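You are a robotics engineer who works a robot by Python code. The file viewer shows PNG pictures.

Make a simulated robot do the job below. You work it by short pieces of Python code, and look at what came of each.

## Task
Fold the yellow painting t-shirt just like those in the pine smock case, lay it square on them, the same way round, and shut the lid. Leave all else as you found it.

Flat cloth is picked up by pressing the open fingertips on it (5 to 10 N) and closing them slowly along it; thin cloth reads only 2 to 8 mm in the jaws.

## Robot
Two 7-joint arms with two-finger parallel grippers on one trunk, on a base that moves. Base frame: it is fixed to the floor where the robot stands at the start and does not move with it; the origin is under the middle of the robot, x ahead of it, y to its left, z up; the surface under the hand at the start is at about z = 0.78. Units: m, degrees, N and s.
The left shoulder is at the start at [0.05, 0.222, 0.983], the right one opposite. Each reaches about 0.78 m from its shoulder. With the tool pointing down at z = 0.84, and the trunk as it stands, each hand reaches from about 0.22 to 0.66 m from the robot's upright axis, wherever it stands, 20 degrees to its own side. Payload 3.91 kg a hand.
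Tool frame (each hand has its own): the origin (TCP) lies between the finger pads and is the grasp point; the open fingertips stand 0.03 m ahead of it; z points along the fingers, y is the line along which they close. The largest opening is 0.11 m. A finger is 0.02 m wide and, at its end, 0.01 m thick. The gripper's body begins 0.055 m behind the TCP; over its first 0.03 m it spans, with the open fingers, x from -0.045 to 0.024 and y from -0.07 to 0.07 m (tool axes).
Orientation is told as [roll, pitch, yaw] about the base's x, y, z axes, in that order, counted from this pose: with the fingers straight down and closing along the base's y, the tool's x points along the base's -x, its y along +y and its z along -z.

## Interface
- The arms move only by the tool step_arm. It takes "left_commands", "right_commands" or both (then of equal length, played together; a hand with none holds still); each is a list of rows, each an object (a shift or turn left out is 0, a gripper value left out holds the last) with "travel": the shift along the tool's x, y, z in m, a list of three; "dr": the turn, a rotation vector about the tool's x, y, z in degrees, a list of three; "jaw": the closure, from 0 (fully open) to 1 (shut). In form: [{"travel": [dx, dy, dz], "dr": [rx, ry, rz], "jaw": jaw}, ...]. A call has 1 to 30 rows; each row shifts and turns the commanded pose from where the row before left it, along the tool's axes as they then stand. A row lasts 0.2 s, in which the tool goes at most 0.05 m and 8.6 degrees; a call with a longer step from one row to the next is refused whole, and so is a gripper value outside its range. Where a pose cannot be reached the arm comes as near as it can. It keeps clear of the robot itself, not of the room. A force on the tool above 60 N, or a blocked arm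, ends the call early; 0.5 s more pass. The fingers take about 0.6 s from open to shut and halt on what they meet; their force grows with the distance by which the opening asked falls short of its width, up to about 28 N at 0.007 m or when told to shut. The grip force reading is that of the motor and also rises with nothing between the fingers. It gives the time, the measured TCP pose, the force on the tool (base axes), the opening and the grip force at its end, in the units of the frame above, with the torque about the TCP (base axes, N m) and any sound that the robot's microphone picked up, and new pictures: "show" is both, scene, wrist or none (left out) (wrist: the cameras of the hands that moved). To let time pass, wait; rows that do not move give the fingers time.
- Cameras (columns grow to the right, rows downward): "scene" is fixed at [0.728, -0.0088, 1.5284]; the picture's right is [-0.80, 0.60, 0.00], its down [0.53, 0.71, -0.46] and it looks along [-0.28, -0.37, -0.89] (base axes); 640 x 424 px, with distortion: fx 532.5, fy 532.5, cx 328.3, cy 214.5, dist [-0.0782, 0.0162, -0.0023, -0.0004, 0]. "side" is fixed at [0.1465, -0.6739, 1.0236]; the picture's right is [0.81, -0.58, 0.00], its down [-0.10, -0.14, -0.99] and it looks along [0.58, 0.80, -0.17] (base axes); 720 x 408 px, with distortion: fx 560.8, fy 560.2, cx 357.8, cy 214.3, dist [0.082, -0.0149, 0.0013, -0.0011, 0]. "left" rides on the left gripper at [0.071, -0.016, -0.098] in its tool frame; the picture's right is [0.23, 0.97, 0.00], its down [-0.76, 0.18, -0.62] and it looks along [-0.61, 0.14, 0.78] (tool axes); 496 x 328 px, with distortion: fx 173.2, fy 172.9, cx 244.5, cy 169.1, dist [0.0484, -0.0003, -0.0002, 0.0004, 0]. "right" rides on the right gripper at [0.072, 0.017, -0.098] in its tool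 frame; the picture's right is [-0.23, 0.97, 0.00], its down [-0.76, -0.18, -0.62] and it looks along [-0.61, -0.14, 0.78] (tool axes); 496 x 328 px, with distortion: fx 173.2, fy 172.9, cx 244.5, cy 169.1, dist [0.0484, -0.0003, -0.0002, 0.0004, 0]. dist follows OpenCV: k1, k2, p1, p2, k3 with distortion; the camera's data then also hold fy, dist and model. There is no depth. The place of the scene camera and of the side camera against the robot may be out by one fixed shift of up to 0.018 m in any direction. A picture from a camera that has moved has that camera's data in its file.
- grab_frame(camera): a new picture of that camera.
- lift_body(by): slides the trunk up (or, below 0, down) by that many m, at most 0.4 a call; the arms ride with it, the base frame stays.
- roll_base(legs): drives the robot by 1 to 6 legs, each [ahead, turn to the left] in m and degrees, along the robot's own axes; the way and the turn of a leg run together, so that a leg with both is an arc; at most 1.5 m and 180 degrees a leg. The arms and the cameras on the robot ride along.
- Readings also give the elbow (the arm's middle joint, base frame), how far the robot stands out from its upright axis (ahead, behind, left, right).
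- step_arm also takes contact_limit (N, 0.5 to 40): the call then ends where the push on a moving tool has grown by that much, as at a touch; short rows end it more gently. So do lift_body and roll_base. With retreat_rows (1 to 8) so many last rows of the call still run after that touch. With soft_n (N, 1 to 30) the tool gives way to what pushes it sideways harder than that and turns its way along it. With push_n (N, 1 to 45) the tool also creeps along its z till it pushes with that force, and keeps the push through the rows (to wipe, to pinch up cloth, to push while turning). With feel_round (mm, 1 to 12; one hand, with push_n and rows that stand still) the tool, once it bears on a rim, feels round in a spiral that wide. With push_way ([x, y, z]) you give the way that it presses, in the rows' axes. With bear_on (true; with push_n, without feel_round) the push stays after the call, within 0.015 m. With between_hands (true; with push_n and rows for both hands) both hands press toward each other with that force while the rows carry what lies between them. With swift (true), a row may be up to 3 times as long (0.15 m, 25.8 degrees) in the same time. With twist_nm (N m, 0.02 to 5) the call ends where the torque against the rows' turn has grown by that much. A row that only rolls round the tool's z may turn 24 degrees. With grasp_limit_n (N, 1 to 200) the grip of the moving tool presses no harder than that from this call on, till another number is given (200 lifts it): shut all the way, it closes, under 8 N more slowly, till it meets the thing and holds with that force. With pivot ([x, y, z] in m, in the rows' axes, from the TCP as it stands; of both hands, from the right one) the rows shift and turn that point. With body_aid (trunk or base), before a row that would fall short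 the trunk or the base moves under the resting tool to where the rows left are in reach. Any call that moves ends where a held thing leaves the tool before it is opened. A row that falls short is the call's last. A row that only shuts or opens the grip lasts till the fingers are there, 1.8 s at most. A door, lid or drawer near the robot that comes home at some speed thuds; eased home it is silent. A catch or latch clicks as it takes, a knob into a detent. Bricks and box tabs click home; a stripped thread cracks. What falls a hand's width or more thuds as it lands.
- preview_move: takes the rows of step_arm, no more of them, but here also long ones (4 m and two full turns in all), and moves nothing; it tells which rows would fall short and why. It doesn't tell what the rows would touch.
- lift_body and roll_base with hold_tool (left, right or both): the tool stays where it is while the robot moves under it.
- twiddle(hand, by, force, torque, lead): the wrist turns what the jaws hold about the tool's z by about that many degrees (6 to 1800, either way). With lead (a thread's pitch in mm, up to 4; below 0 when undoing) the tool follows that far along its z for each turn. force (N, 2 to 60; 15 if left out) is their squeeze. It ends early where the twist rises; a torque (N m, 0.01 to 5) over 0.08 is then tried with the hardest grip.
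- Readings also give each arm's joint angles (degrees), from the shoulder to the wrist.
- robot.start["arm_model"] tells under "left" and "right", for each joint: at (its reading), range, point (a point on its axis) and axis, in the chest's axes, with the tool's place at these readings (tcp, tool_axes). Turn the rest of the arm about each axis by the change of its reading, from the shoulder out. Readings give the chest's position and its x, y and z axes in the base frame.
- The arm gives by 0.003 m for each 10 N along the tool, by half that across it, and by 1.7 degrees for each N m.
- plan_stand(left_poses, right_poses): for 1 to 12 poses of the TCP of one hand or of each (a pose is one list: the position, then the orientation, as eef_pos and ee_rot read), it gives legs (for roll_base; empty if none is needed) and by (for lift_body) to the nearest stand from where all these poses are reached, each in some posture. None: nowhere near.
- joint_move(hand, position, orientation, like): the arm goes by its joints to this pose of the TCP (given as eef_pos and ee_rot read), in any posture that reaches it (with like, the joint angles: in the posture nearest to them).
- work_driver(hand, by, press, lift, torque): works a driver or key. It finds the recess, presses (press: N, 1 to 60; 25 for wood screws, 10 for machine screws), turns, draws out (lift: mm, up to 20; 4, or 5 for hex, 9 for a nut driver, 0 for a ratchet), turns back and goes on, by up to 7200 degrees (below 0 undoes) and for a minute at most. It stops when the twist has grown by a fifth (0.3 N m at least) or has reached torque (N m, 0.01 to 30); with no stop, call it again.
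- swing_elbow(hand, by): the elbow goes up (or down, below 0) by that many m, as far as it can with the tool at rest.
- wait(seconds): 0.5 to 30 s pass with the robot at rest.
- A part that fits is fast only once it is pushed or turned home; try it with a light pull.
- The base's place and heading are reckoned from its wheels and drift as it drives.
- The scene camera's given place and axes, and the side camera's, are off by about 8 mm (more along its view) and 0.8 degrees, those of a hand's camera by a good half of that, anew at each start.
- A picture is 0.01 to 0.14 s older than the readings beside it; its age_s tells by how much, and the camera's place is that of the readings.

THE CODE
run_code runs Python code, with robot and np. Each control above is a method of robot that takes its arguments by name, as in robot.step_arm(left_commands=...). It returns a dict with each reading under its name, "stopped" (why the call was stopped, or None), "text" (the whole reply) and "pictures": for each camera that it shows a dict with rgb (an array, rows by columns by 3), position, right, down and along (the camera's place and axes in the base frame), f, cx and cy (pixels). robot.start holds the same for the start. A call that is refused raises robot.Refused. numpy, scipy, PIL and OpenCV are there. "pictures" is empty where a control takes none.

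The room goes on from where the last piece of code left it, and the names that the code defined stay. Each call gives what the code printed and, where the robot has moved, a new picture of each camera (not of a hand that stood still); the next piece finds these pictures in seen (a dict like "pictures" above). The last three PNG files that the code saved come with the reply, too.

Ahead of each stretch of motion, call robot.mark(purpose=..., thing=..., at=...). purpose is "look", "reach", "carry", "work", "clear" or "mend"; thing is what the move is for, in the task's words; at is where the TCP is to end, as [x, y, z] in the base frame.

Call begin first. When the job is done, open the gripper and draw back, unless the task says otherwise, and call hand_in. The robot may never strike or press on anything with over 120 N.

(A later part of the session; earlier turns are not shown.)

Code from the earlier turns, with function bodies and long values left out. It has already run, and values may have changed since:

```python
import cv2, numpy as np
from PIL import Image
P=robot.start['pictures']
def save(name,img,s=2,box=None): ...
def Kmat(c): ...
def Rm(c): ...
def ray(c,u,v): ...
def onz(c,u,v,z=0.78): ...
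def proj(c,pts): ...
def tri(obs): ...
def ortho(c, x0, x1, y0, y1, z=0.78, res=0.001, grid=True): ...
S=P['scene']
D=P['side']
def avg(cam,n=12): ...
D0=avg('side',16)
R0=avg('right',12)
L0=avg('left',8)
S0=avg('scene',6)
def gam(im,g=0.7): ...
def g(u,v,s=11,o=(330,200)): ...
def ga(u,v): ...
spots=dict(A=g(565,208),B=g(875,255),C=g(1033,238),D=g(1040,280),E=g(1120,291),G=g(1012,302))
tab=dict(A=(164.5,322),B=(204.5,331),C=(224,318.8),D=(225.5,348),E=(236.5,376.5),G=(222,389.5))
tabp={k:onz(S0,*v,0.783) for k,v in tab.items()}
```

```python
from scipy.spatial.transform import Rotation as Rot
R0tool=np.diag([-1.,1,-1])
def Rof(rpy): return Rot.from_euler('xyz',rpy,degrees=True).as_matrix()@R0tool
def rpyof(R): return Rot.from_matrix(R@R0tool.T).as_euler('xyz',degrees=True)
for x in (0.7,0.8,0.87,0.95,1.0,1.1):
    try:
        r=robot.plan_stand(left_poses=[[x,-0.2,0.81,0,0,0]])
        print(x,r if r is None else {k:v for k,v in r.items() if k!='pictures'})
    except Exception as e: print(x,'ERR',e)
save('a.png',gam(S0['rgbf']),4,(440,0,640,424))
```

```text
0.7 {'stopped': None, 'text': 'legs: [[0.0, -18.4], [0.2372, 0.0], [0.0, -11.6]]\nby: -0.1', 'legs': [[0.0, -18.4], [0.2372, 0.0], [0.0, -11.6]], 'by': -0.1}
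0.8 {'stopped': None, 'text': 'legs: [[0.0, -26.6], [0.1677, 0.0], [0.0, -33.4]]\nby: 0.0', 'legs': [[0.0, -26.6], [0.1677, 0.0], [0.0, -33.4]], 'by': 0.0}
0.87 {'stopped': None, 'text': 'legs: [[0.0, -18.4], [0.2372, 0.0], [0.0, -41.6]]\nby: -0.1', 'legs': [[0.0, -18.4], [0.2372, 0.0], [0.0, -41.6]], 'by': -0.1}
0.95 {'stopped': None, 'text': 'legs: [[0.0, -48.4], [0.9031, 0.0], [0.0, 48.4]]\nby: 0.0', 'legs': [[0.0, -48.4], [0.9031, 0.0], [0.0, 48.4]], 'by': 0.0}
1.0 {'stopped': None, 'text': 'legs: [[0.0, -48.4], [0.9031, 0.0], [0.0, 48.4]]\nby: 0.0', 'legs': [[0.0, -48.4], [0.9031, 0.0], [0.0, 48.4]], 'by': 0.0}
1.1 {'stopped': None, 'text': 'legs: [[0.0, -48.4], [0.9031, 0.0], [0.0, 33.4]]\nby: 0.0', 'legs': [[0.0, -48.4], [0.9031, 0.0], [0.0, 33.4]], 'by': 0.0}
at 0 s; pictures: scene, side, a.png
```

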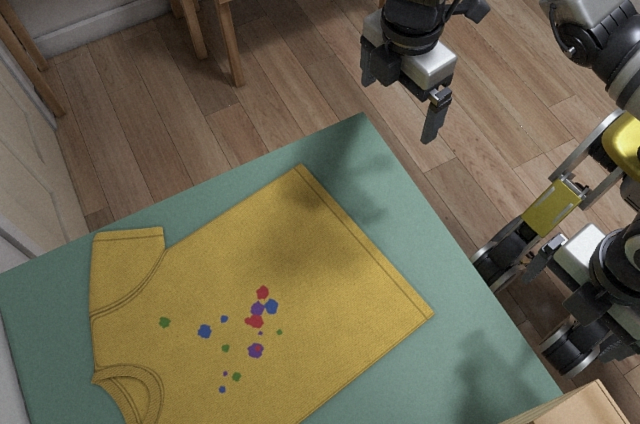

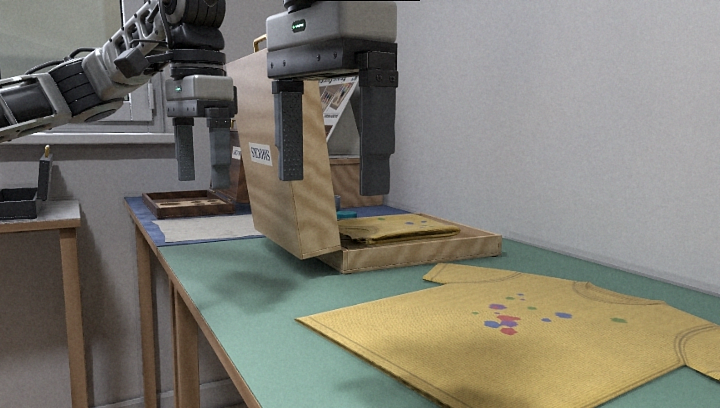

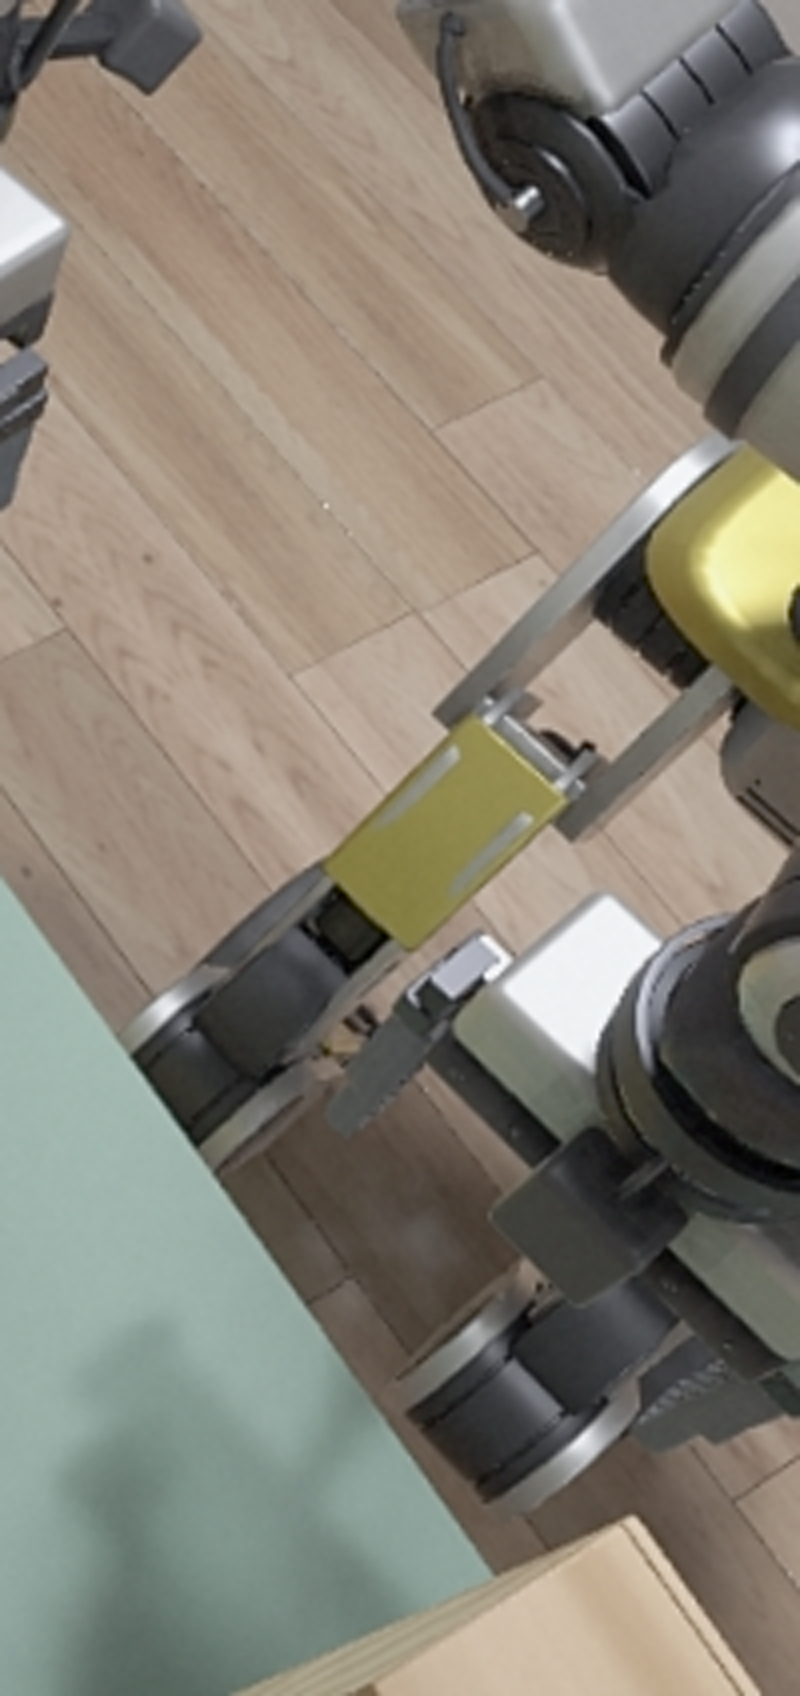

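```python
def stand(res,x=0,y=0,h=0):
    if res is None or res.get('legs') is None: return None
    for a,t in res['legs']:
        x+=a*np.cos(np.radians(h));y+=a*np.sin(np.radians(h));h+=t
    return round(x,3),round(y,3),round(h,1),res['by'],'clear %.3f'%((0.32+(y+0.45)*0.147-x)*0.989)
def ps(L=None,Rr=None):
    kw={}
    if L: kw['left_poses']=L
    if Rr: kw['right_poses']=Rr
    try:
        r=robot.plan_stand(**kw); return stand(r) or r
    except Exception as e: return 'ERR '+str(e)
print(rpyof(Rof([0,-30,0])),Rof([0,-30,0])[:,2])
for t in (0,-20,-35):
    print(t,ps([[0.87,-0.345,0.81,0,t,0]],[[0.49,-0.345,0.81,0,0,0]]))
    print(t,ps([[0.87,-0.345,0.81,0,t,0],[0.8,-0.42,1.16,0,-50,0],[0.8,-0.12,0.81,0,t,0]],[[0.49,-0.345,0.81,0,0,0],[0.42,-0.4,1.16,0,-30,0],[0.42,-0.1,0.81,0,0,0]]))
    print(t,'case R',ps(None,[[0.89,0.115,0.86,0,t,20],[0.7,0.14,1.1,0,t,20]]))
    print(t,'case 2',ps([[0.9,0.18,0.86,0,t,0],[0.7,0.2,1.1,0,t,0]],[[0.88,0.05,0.86,0,t,0],[0.7,0.08,1.1,0,t,0]]))
def ony(c,u,v,y):
    d=ray(c,u,v);o=np.array(c['position']);return o+d*(y-o[1])/d[1]
for p in ((505,255),(551,207),(570,188),(620,140),(602,135)): print(p,ony(S0,*p,-0.16))
# lid in its right side plane
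c0=np.array([0.631,0.043]); ex=np.array([0.98,-0.199]); ey=np.array([0.199,0.98])
def onplane(c,u,v,p0,n):
    d=ray(c,u,v);o=np.array(c['position']);return o+d*np.dot(p0-o,n)/np.dot(d,n)
for n,p in dict(hinge=ga(655,597),back=ga(462,648),rimup=ga(580,0),backup=ga(405,258)).items():
    q=onplane(D0,*p,np.r_[c0,0],np.r_[ey,0]);print(n,q,np.dot(q[:2]-c0,ex))
q=onplane(S0,599,379.5,np.r_[c0,0],np.r_[ey,0]);print(q,np.dot(q[:2]-c0,ex))
for z in (1.09,1.1,1.11,1.12): print(onz(S0,599,379.5,z))
save('a.png',gam(D0['rgbf']),8,(200,10,340,130))
```

```text
[  0. -30.   0.] [ 0.5    0.    -0.866]
0 (np.float64(0.6), np.float64(-0.675), -90.0, 0.0, 'clear -0.309')
0 {'stopped': None, 'text': 'legs: None\nby: None', 'legs': None, 'by': None, 'pictures': {}}
0 case R (np.float64(0.225), np.float64(0.075), 90.0, -0.1, 'clear 0.170')
0 case 2 {'stopped': None, 'text': 'legs: None\nby: None', 'legs': None, 'by': None, 'pictures': {}}
-20 (np.float64(0.6), np.float64(-0.675), -90.0, 0.0, 'clear -0.309')
-20 {'stopped': None, 'text': 'legs: None\nby: None', 'legs': None, 'by': None, 'pictures': {}}
-20 case R (np.float64(0.15), np.float64(0.075), 60.0, 0.0, 'clear 0.245')
-20 case 2 {'stopped': None, 'text': 'legs: None\nby: None', 'legs': None, 'by': None, 'pictures': {}}
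-35 (np.float64(0.6), np.float64(-0.675), -90.0, 0.0, 'clear -0.309')
-35 {'stopped': None, 'text': 'legs: None\nby: None', 'legs': None, 'by': None, 'pictures': {}}
-35 case R (np.float64(0.225), np.float64(0.15), 15.0, 0.0, 'clear 0.181')
-35 case 2 (np.float64(0.3), np.float64(0.075), 15.0, -0.1, 'clear 0.096')
(505, 255) [ 0.0563 -0.16    0.3037]
(551, 207) [-0.0311 -0.16    0.4603]
(570, 188) [-0.0705 -0.16    0.5066]
(620, 140) [-0.1862 -0.16    0.5954]
(602, 135) [-0.0035 -0.16    0.7631]
hinge [0.6289 0.0434 0.822 ] -0.002098640560168977
back [0.5662 0.0562 0.8122] -0.06614270370609175
rimup [0.6061 0.0481 1.0086] -0.025413127275881405
backup [0.5508 0.0593 0.9331] -0.08184743671252373
[0.4669 0.0763 1.0154] -0.1674510370680017
[0.5049 0.0639 1.09  ]
[0.51   0.0623 1.1   ]
[0.515  0.0606 1.11  ]
[0.5201 0.059  1.12  ]
at 0 s; pictures: scene, side, a.png
```

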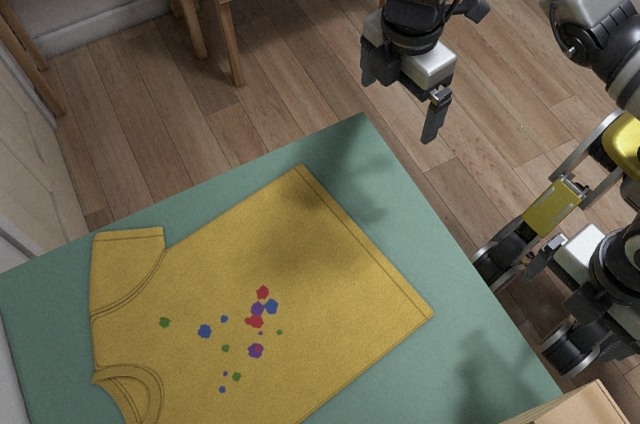

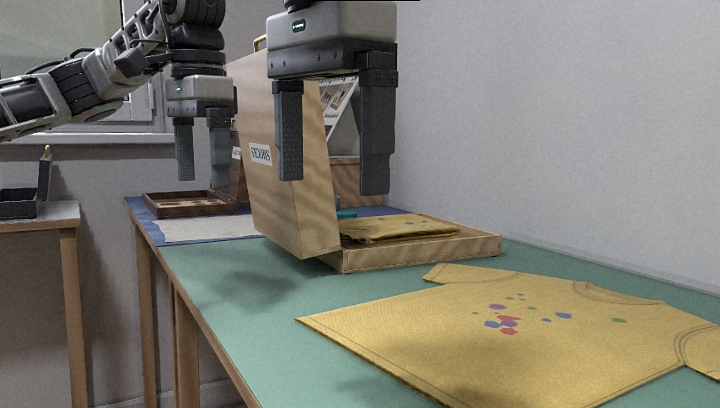

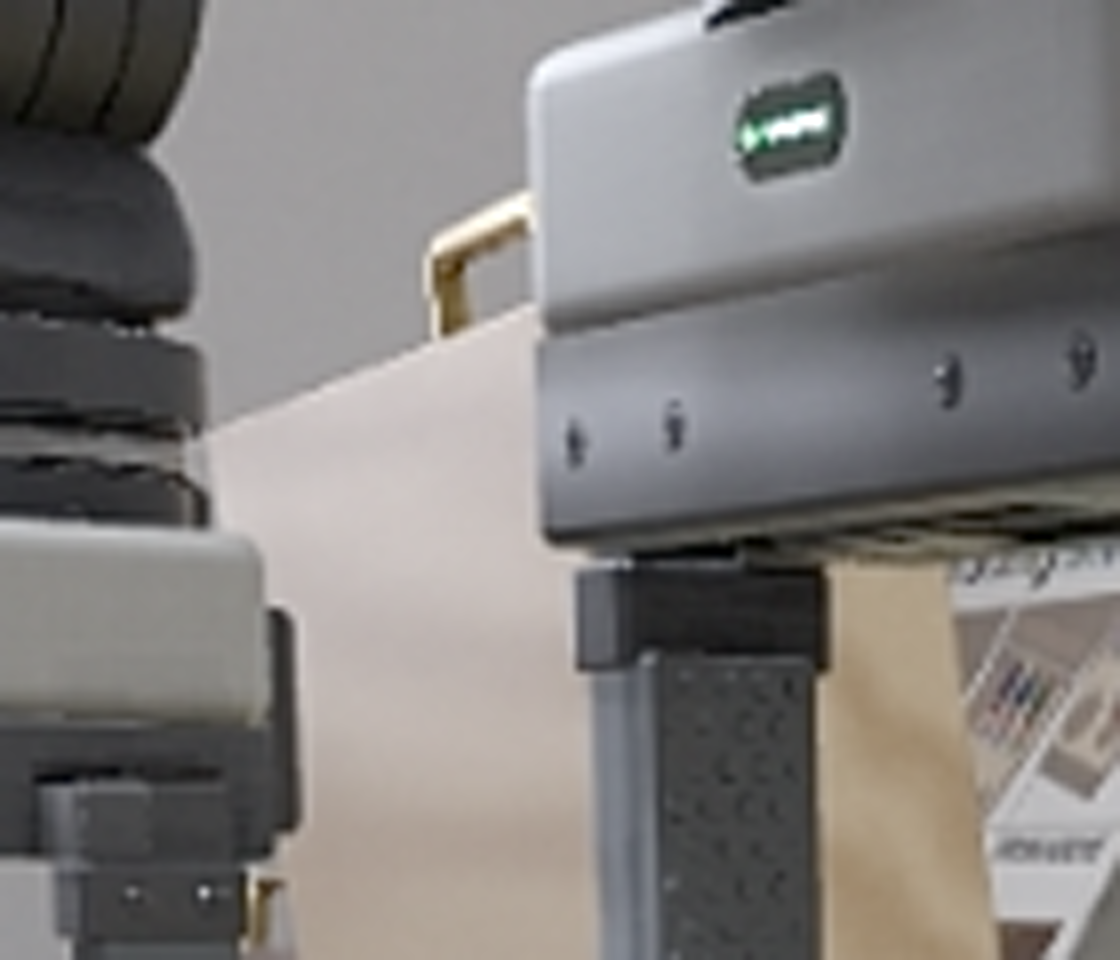

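```python
import time
AM=robot.start['arm_model']
def rotv(a,t):
    a=np.asarray(a,float);a=a/np.linalg.norm(a);K=np.array([[0,-a[2],a[1]],[a[2],0,-a[0]],[-a[1],a[0],0]]);return np.eye(3)+np.sin(t)*K+(1-np.cos(t))*K@K
def fk(hand,q):
    m=AM[hand];R=np.eye(3);t=np.zeros(3);pts=[];axs=[]
    for i in range(7):
        p=np.array(m['point'][i]);a=np.array(m['axis'][i])
        pts.append(R@p+t);axs.append(R@a)
        Ri=rotv(a,np.radians(q[i]-m['at'][i]));ti=p-Ri@p
        t=R@ti+t;R=R@Ri
    return R@np.array(m['tcp'])+t,R@np.array(m['tool_axes']).T,np.array(pts),np.array(axs)
def Rz(d): return rotv([0,0,1],np.radians(d))
def chest(st): # x,y,heading,lift
    return np.array([st[0],st[1],0.983+st[3]]),Rz(st[2])
def ik(hand,st,p,R,q0,it=120,cent=0.02):
    o,Rc=chest(st);pl=Rc.T@(np.array(p)-o);Rl=Rc.T@R
    rg=np.array(AM[hand]['range']);q=np.array(q0,float);mid=rg.mean(1);half=(rg[:,1]-rg[:,0])/2
    for k in range(it):
        t,Rt,pts,axs=fk(hand,q)
        e=np.r_[pl-t,0.3*Rot.from_matrix(Rl@Rt.T).as_rotvec()]
        if np.linalg.norm(e)<3e-4 and k>3: break
        J=np.vstack([np.cross(axs,t-pts).T,0.3*axs.T])
        w=np.ones(7)
        for _ in range(2):
            Jw=J*w; dq=w*(Jw.T@np.linalg.solve(Jw@Jw.T+4e-4*np.eye(6),e))
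            hit=((q<=rg[:,0]+1.01)&(dq<0))|((q>=rg[:,1]-1.01)&(dq>0))
            if not hit.any(): break
            w[hit]=0
        dq=np.degrees(dq);s=np.abs(dq).max()
        if s>12:dq*=12/s
        q=np.clip(q+dq,rg[:,0]+1,rg[:,1]-1)
    t,Rt,pts,axs=fk(hand,q)
    return q,np.linalg.norm(pl-t),np.degrees(np.linalg.norm(Rot.from_matrix(Rl@Rt.T).as_rotvec())),(Rc@pts.T).T+o
def forceposes(st,r=0.735):
    o,Rc=chest(st);out={}
    for hand,s in (('left',1),('right',-1)):
        L=[]
        for az,el in ((0,0),(80,0),(120,0),(10,55),(10,-40)):
            d=np.array([np.cos(np.radians(az))*np.cos(np.radians(el)),s*np.sin(np.radians(az))*np.cos(np.radians(el)),np.sin(np.radians(el))])
            p=o+Rc@(np.array([0.05,s*0.222,0])+r*d)
            L.append(list(map(float,p))+[0.,-90.-el,float(st[2]+s*az)])
        out[hand]=L
    return out
for st in [(0,0,0,0),(0.15,-0.225,0,0),(0.225,-0.225,0,0),(0.225,-0.225,-15,0.1),(0.225,-0.15,-30,0.1),(0.15,-0.3,-15,0.1),(0.225,-0.3,-15,0.1),(0.3,0.075,0,0.2)]:
    t0=time.time();f=forceposes(st);print(st,ps(f['left'],f['right']),round(time.time()-t0,1))
```

```text
(0, 0, 0, 0) (0, 0, 0, 0.0, 'clear 0.382') 0.2
(0.15, -0.225, 0, 0) {'stopped': None, 'text': 'legs: None\nby: None', 'legs': None, 'by': None, 'pictures': {}} 0.2
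(0.225, -0.225, 0, 0) {'stopped': None, 'text': 'legs: None\nby: None', 'legs': None, 'by': None, 'pictures': {}} 0.2
(0.225, -0.225, -15, 0.1) {'stopped': None, 'text': 'legs: None\nby: None', 'legs': None, 'by': None, 'pictures': {}} 0.2
(0.225, -0.15, -30, 0.1) {'stopped': None, 'text': 'legs: None\nby: None', 'legs': None, 'by': None, 'pictures': {}} 0.3
(0.15, -0.3, -15, 0.1) {'stopped': None, 'text': 'legs: None\nby: None', 'legs': None, 'by': None, 'pictures': {}} 0.3
(0.225, -0.3, -15, 0.1) {'stopped': None, 'text': 'legs: None\nby: None', 'legs': None, 'by': None, 'pictures': {}} 0.2
(0.3, 0.075, 0, 0.2) {'stopped': None, 'text': 'legs: None\nby: None', 'legs': None, 'by': None, 'pictures': {}} 0.2
at 0 s; pictures: scene, side
```

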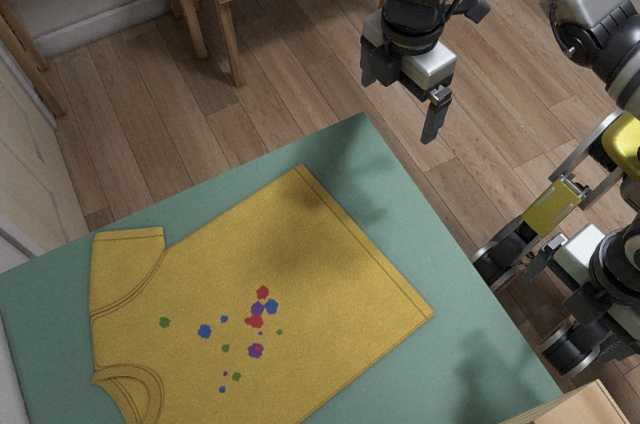

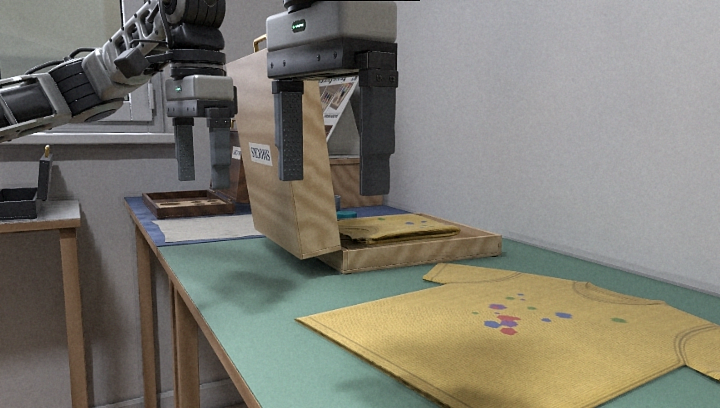

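```python
def pz(st,r):
    f=forceposes(st,r);x=ps(f['left'],f['right'])
    return None if isinstance(x,dict) else tuple(float(a) if not isinstance(a,str) else a for a in x)
for st in [(0,-0.225,0,0),(0.075,-0.225,0,0),(0.15,-0.225,0,0),(0.225,-0.225,0,0),(0.225,0,0,0),(0.3,0,0,0),(0.225,-0.225,-15,0.1),(0.225,-0.15,-30,0.1),(0.15,-0.3,-15,0.1),(0.225,-0.3,-15,0.1),(0.3,0.075,0,0.2)]:
    print(st,[pz(st,r) for r in (0.72,0.69,0.65)])
```

```text
(0, -0.225, 0, 0) [(0.0, -0.225, 0.0, 0.0, 'clear 0.349'), (0.075, -0.225, 0.0, 0.0, 'clear 0.275'), (0.0, -0.225, 0.0, 0.0, 'clear 0.349')]
(0.075, -0.225, 0, 0) [(0.075, -0.225, 0.0, 0.0, 'clear 0.275'), (0.075, -0.225, 0.0, 0.0, 'clear 0.275'), (0.075, -0.225, 0.0, 0.0, 'clear 0.275')]
(0.15, -0.225, 0, 0) [None, None, (0.075, -0.225, 0.0, 0.0, 'clear 0.275')]
(0.225, -0.225, 0, 0) [None, None, None]
(0.225, 0, 0, 0) [(0.225, 0.0, 0.0, 0.0, 'clear 0.159'), (0.225, 0.0, 0.0, 0.0, 'clear 0.159'), (0.225, 0.0, 0.0, 0.0, 'clear 0.159')]
(0.3, 0, 0, 0) [None, None, (0.225, 0.0, 0.0, 0.0, 'clear 0.159')]
(0.225, -0.225, -15, 0.1) [None, None, None]
(0.225, -0.15, -30, 0.1) [None, None, None]
(0.15, -0.3, -15, 0.1) [None, None, (0.075, -0.225, -15.0, 0.1, 'clear 0.275')]
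(0.225, -0.3, -15, 0.1) [None, None, None]
(0.3, 0.075, 0, 0.2) [None, None, (0.225, 0.075, 0.0, 0.2, 'clear 0.170')]
at 0 s; pictures: scene, side
```

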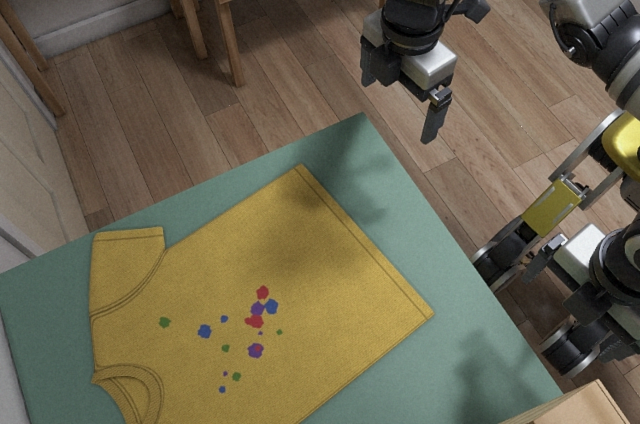

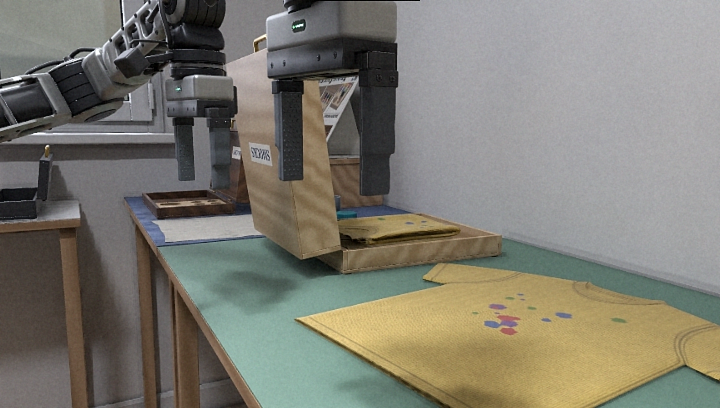

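```python
free={}
t0=time.time()
for lift in (0.1,):
  for h in (-45,-30,-15,0,15,30):
    print('heading',h,'lift',lift)
    for x in (0.3,0.225,0.15):
        row=''
        for y in (0.225,0.15,0.075,0,-0.075,-0.15,-0.225,-0.3):
            r=pz((x,y,h,lift),0.72)
            ok=r is not None and abs(r[0]-x)<0.01 and abs(r[1]-y)<0.01 and abs(r[2]-h)<1
            free[(x,y,h,lift)]=r
            row+=' O' if ok else (' ~' if r else ' .')
        print('  ',x,row)
print(time.time()-t0)
```

```text
heading -45 lift 0.1
   0.3  . . . . . . . .
   0.225  . . . . . . . .
   0.15  . . . . . . . .
heading -30 lift 0.1
   0.3  . . . . . . . .
   0.225  . O O . . . . .
   0.15  O O O O O . . .
heading -15 lift 0.1
   0.3  . . . . . . . .
   0.225  . O O O O . . .
   0.15  O O O O O . . .
heading 0 lift 0.1
   0.3  . . . . . . . .
   0.225  . O O O O . . .
   0.15  O O O O O . . .
heading 15 lift 0.1
   0.3  . . . . . . . .
   0.225  . O . . . . . .
   0.15  O O O O O . . .
heading 30 lift 0.1
   0.3  . . . . . . . .
   0.225  . . . . . . . .
   0.15  O O O O O . . .
35.44740414619446
at 0 s; pictures: scene, side
```

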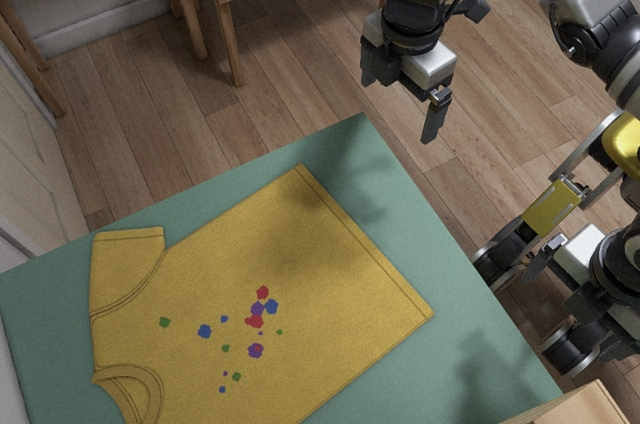

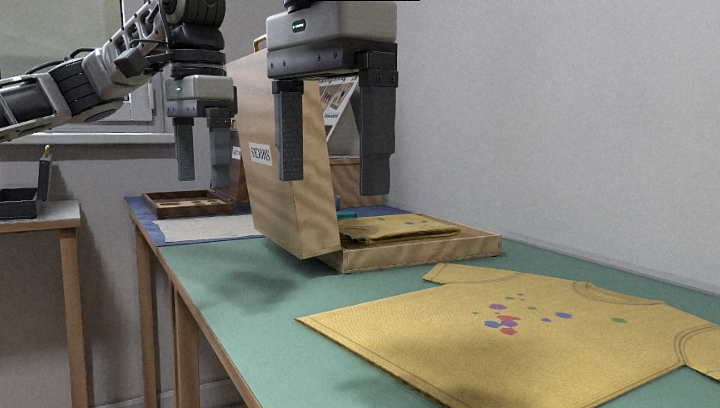

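```python
cur=dict(robot.start)
def pose(hand,r=None):
    r=r or cur; return np.array(r[hand+'_eef_pos'],float),Rof(r[hand+'_ee_rot'])
def tipcorners(hand,r=None):
    p,R=pose(hand,r);gap=(r or cur)[hand+'_finger_gap'];out=[]
    for s in (1,-1):
        out.append([p+R@np.array([x,s*(gap/2+t),0.03]) for x,t in ((-.01,0),(.01,0),(.01,.01),(-.01,.01))])
    return np.array(out)
def overlay(c,polys,s,box,name,col=(255,0,0)):
    im=cv2.resize(np.ascontiguousarray(gam(c['rgb'])[box[1]:box[3],box[0]:box[2]]),None,fx=s,fy=s,interpolation=cv2.INTER_CUBIC)
    for pl in polys:
        uv=(proj(c,pl)-np.array(box[:2])+.5)*s-.5
        cv2.polylines(im,[np.round(uv).astype(np.int32)],True,col,1)
    Image.fromarray(im).save(name)
polys=list(tipcorners('left'))+list(tipcorners('right'))
overlay(D0,polys,6,(160,140,410,220),'a.png')
overlay(S0,polys,5,(340,40,640,380),'b.png')
a=ortho(R0,0.3,0.95,-0.6,0.1);b=ortho(L0,0.3,0.95,-0.6,0.1)
Image.fromarray(np.hstack([a,b])).save('c.png')
```

```text
at 0 s; pictures: a.png, b.png, c.png
```

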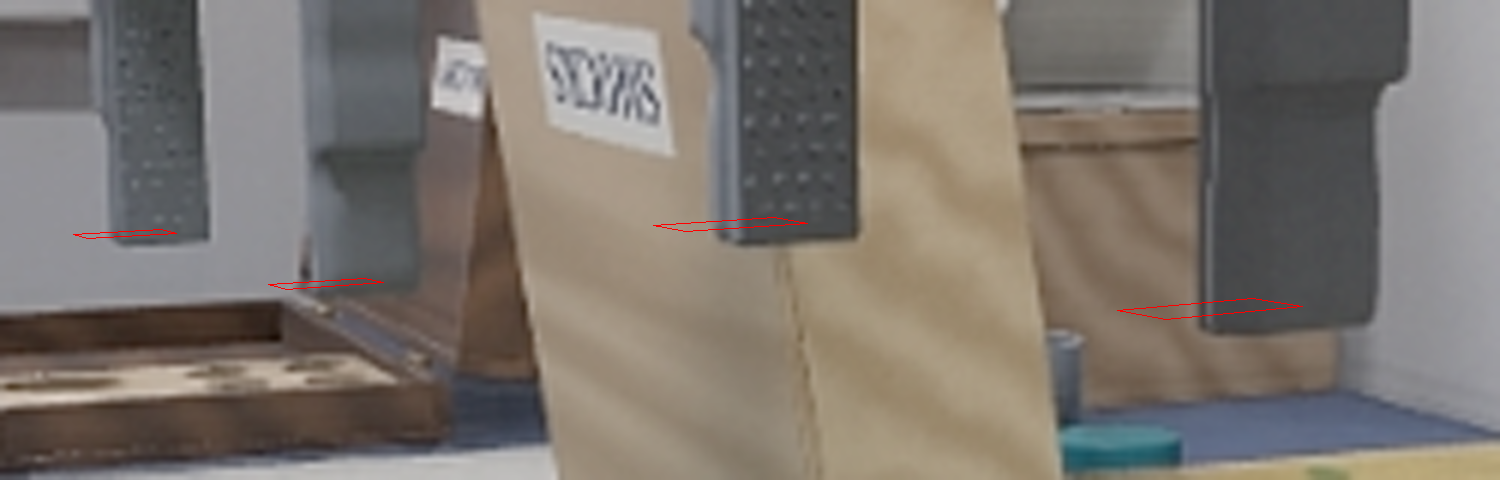

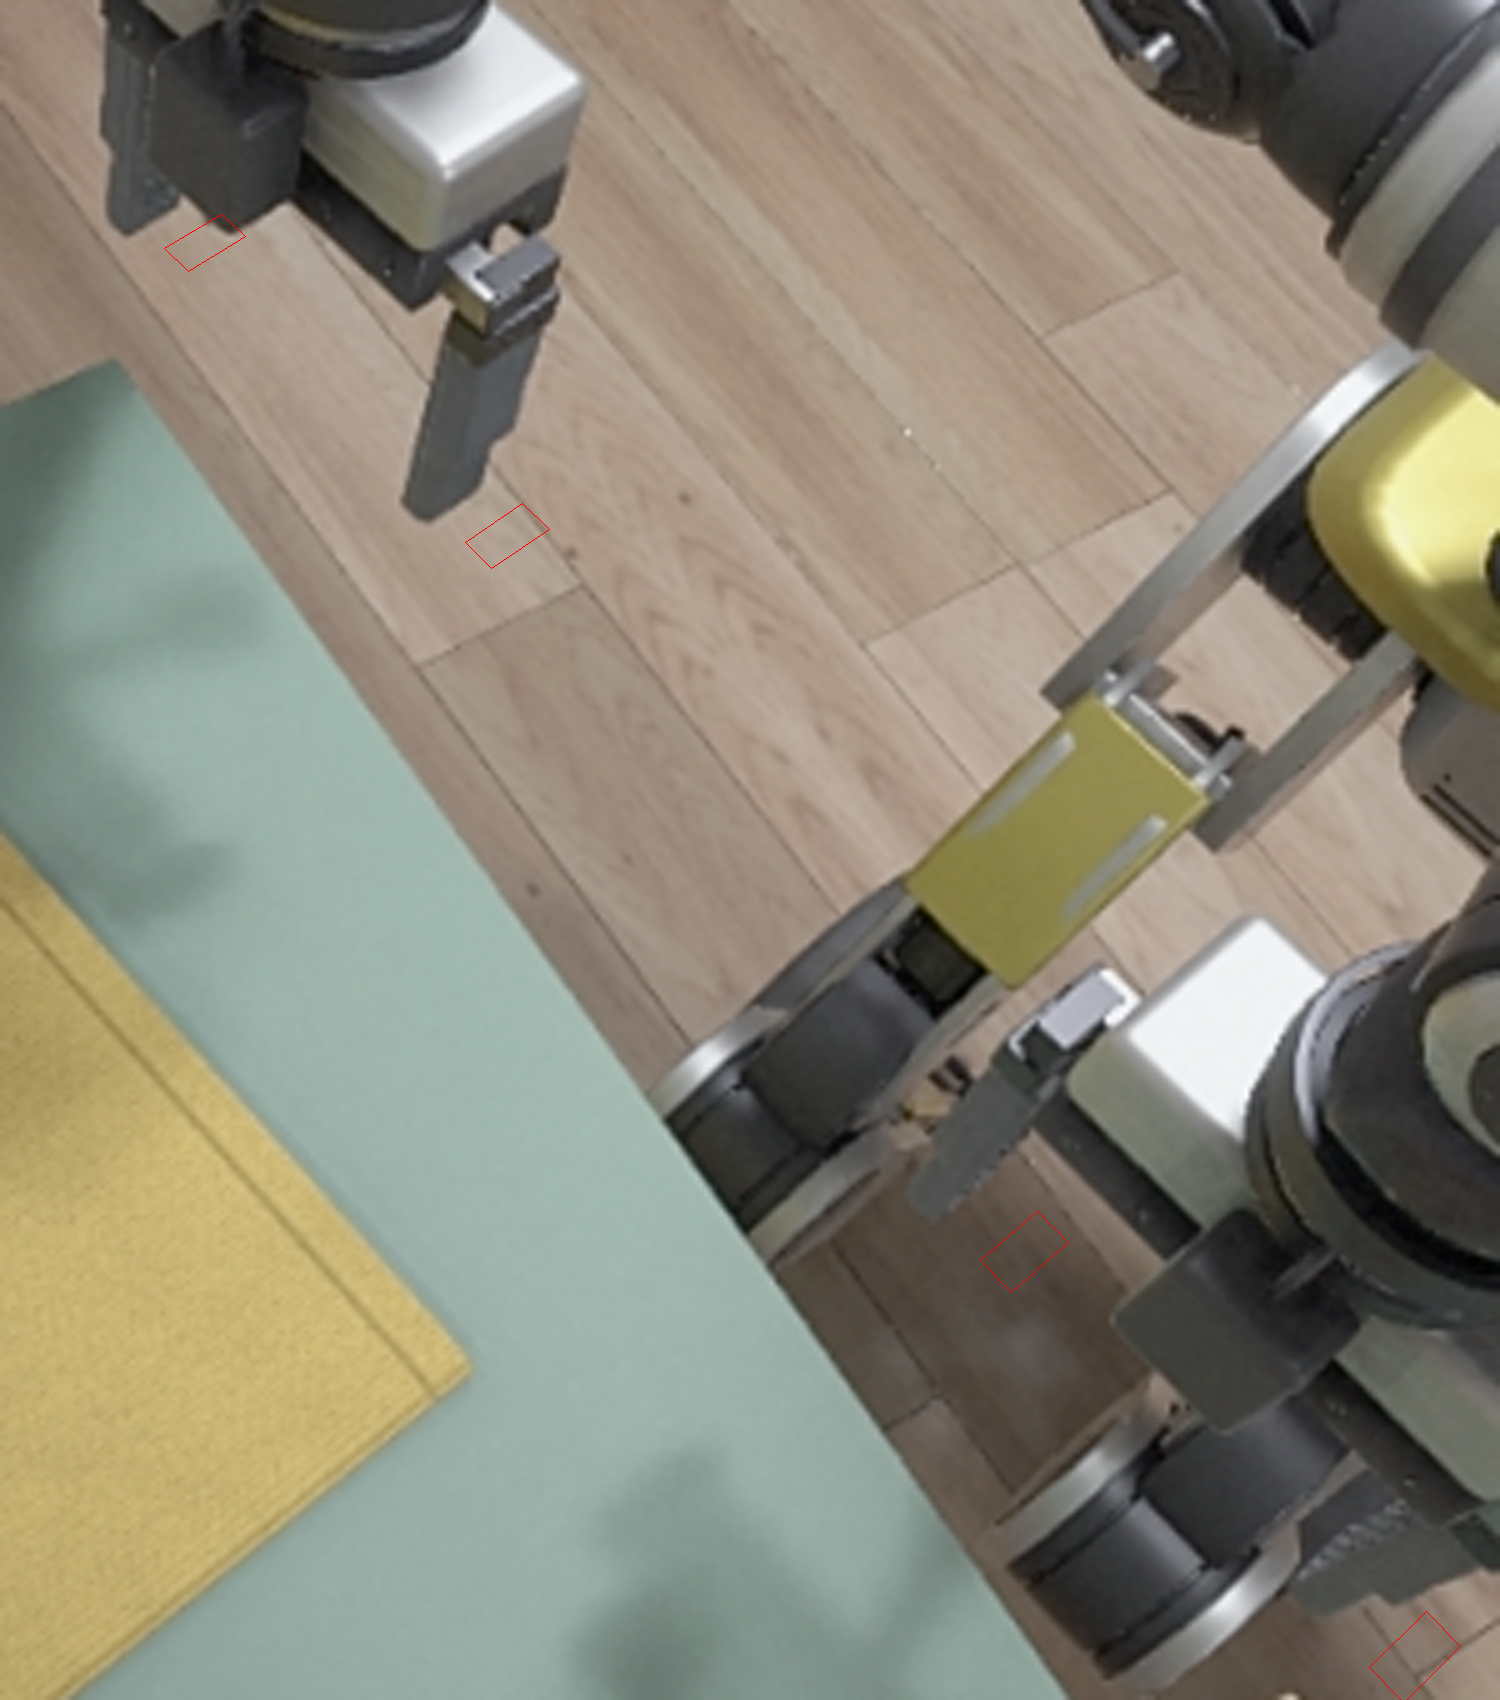

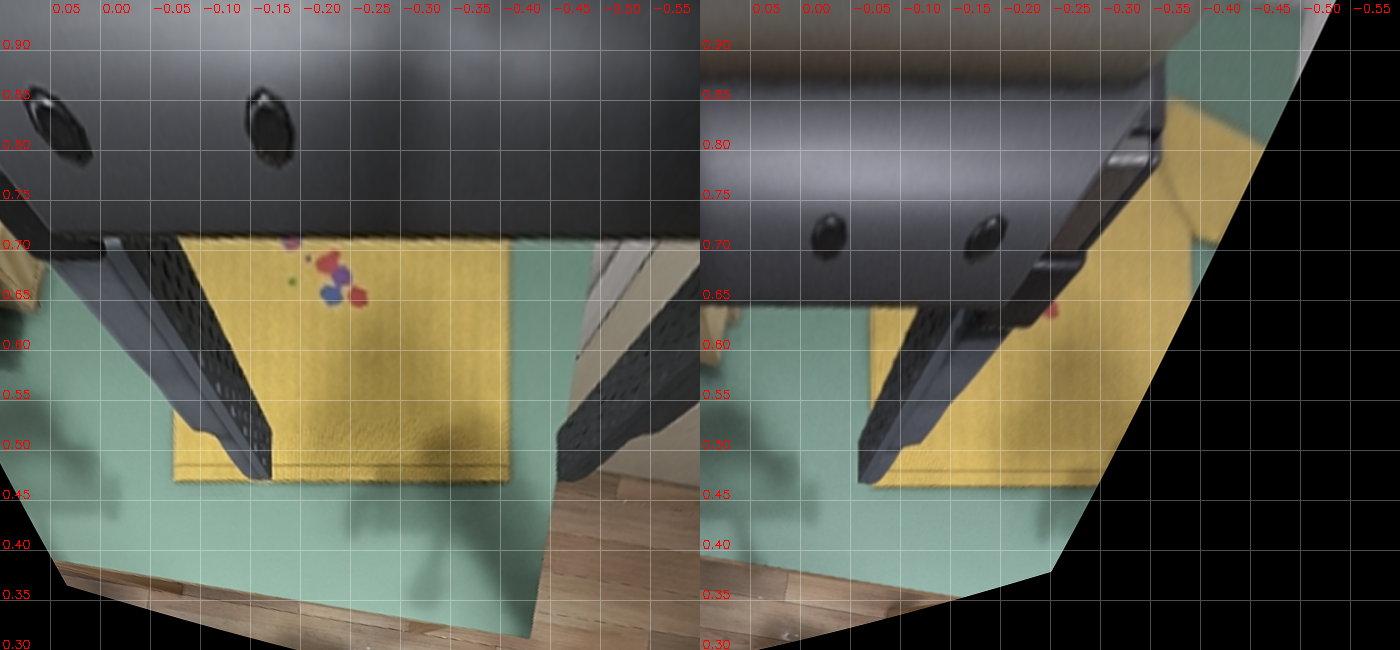

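```python
from scipy.optimize import least_squares
def adj(c,d):
    c=dict(c);Rr=Rot.from_rotvec(d[3:]).as_matrix()
    c['position']=np.array(c['position'])+d[:3]
    for k in ('right','down','along'): c[k]=Rr@np.array(c[k])
    return c
tl=tipcorners('left');tr=tipcorners('right')
gs=lambda u,v:g(u,v,5,(340,40)); gd=lambda u,v:g(u,v,6,(160,140))
known=[('S',tr[0][3],gs(427,521)),('S',tr[0][0],gs(402,500)),('S',tr[1][0],gs(126,235)),('S',tr[1][3],gs(107,215)),
('S',tl[1][0],gs(933,1222)),('S',tl[1][3],gs(908,1195)),('S',tl[0][3],gs(1325,1615)),('S',tl[0][0],gs(1293,1582)),
('D',tl[0].mean(0),gd(161,241)),('D',tl[1].mean(0),gd(365,291)),('D',tr[0].mean(0),gd(789,240)),('D',tr[1].mean(0),gd(1288,325))]
def blob(c,u,v,r=5):
    im=c['rgb'].astype(float);u0,v0=int(round(u)),int(round(v));w=im[v0-r:v0+r+1,u0-r:u0+r+1]
    bg=np.median(np.r_[w[0],w[-1],w[:,0],w[:,-1]],0);d=np.linalg.norm(w-bg,axis=2);d=np.clip(d-0.4*d[r-1:r+2,r-1:r+2].max(),0,None)
    yy,xx=np.mgrid[-r:r+1,-r:r+1];return (u0+(d*xx).sum()/d.sum(),v0+(d*yy).sum()/d.sum())
def fromo(c,x,y): return tuple(proj(c,[x,y,0.78])[0])
feat={'hemL':{'S':(433.8,314),'D':(294.8,319),'R':(375.5,106),'L':fromo(L0,0.4635,-0.071)},
'hemR':{'S':(301.3,163.5),'R':(201.5,143.8)},
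'A':{'S':blob(S0,164.5,322,8),'D':blob(D0,618,320.5,9)},
'B':{'S':blob(S0,204.5,331,9),'D':blob(D0,563,315.5,10)},
'G':{'S':blob(S0,222,389.5,6),'D':blob(D0,521,294.5,4)},
'H':{'S':blob(S0,279.5,332,5),'D':blob(D0,475,313,5),'R':blob(R0,306.5,191.5,3)},
'red':{'S':(262.5,292.5),'D':(509,331),'R':(280.5,191.3),'L':fromo(L0,0.640,-0.249)},
'blue':{'S':(271.5,306),'D':(492,324),'R':(291.5,190.3)},
'corner':{'S':(363.5,112),'R':(148.8,58.7)}}
cams={'S':S0,'D':D0,'R':R0,'L':L0};names=list(feat)
x0=np.r_[np.zeros(24),np.concatenate([onz(S0,*feat[n]['S'])[:2] for n in names]),0.783]
def resid(x):
    C={k:adj(cams[k],x[6*i:6*i+6]) for i,k in enumerate('SDRL')};r=[]
    for k,p,uv in known: r+=list((proj(C[k],p)[0]-uv)/0.8)
    for j,n in enumerate(names):
        p=np.r_[x[24+2*j:26+2*j],x[-1]-(0.003 if n=='corner' else 0)]
        for k,uv in feat[n].items(): r+=list((proj(C[k],p)[0]-uv)/0.6)
    for i,(a,b) in enumerate(((.012,.012),(.012,.012),(.003,.006),(.003,.006))): r+=list(x[6*i:6*i+3]/a)+list(x[6*i+3:6*i+6]/b)
    r.append((x[-1]-0.783)/0.005)
    return np.array(r)
sol=least_squares(resid,x0);x=sol.x
print(np.abs(sol.fun).max(),np.sqrt(np.mean(sol.fun**2)));print(x[:24].reshape(4,6),x[-1])
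for j,n in enumerate(names): print(n,x[24+2*j:26+2*j])
CAL={'scene':x[:6].copy(),'side':x[6:12].copy()};CALH={'right':x[12:18].copy(),'left':x[18:24].copy()}
Sc=adj(S0,CAL['scene']);Dc=adj(D0,CAL['side'])
a=ortho(Sc,0.28,1.03,-0.58,0.12,z=x[-1],res=0.0007);b=ortho(Dc,0.28,1.03,-0.58,0.12,z=x[-1],res=0.0007)
Image.fromarray(a).save('a.png');Image.fromarray(b).save('b.png')
```

```text
1.5216998092252392 0.4861562854370153
[[ 0.0036  0.0183  0.0066  0.0011  0.0011 -0.012 ]
 [-0.0026  0.0108  0.0022  0.0001  0.0044  0.0015]
 [ 0.0002 -0.0006 -0.0038 -0.0014  0.0016  0.    ]
 [ 0.0013 -0.0027  0.0027 -0.0056 -0.0045 -0.0014]] 0.7810435687328441
hemL [ 0.4675 -0.0766]
hemR [ 0.4669 -0.4059]
A [ 0.7875 -0.3084]
B [ 0.7476 -0.2608]
G [ 0.772  -0.1762]
H [ 0.6622 -0.1938]
red [ 0.6477 -0.2585]
blue [ 0.6491 -0.2323]
corner [ 0.312  -0.4281]
at 0 s; pictures: a.png, b.png
```

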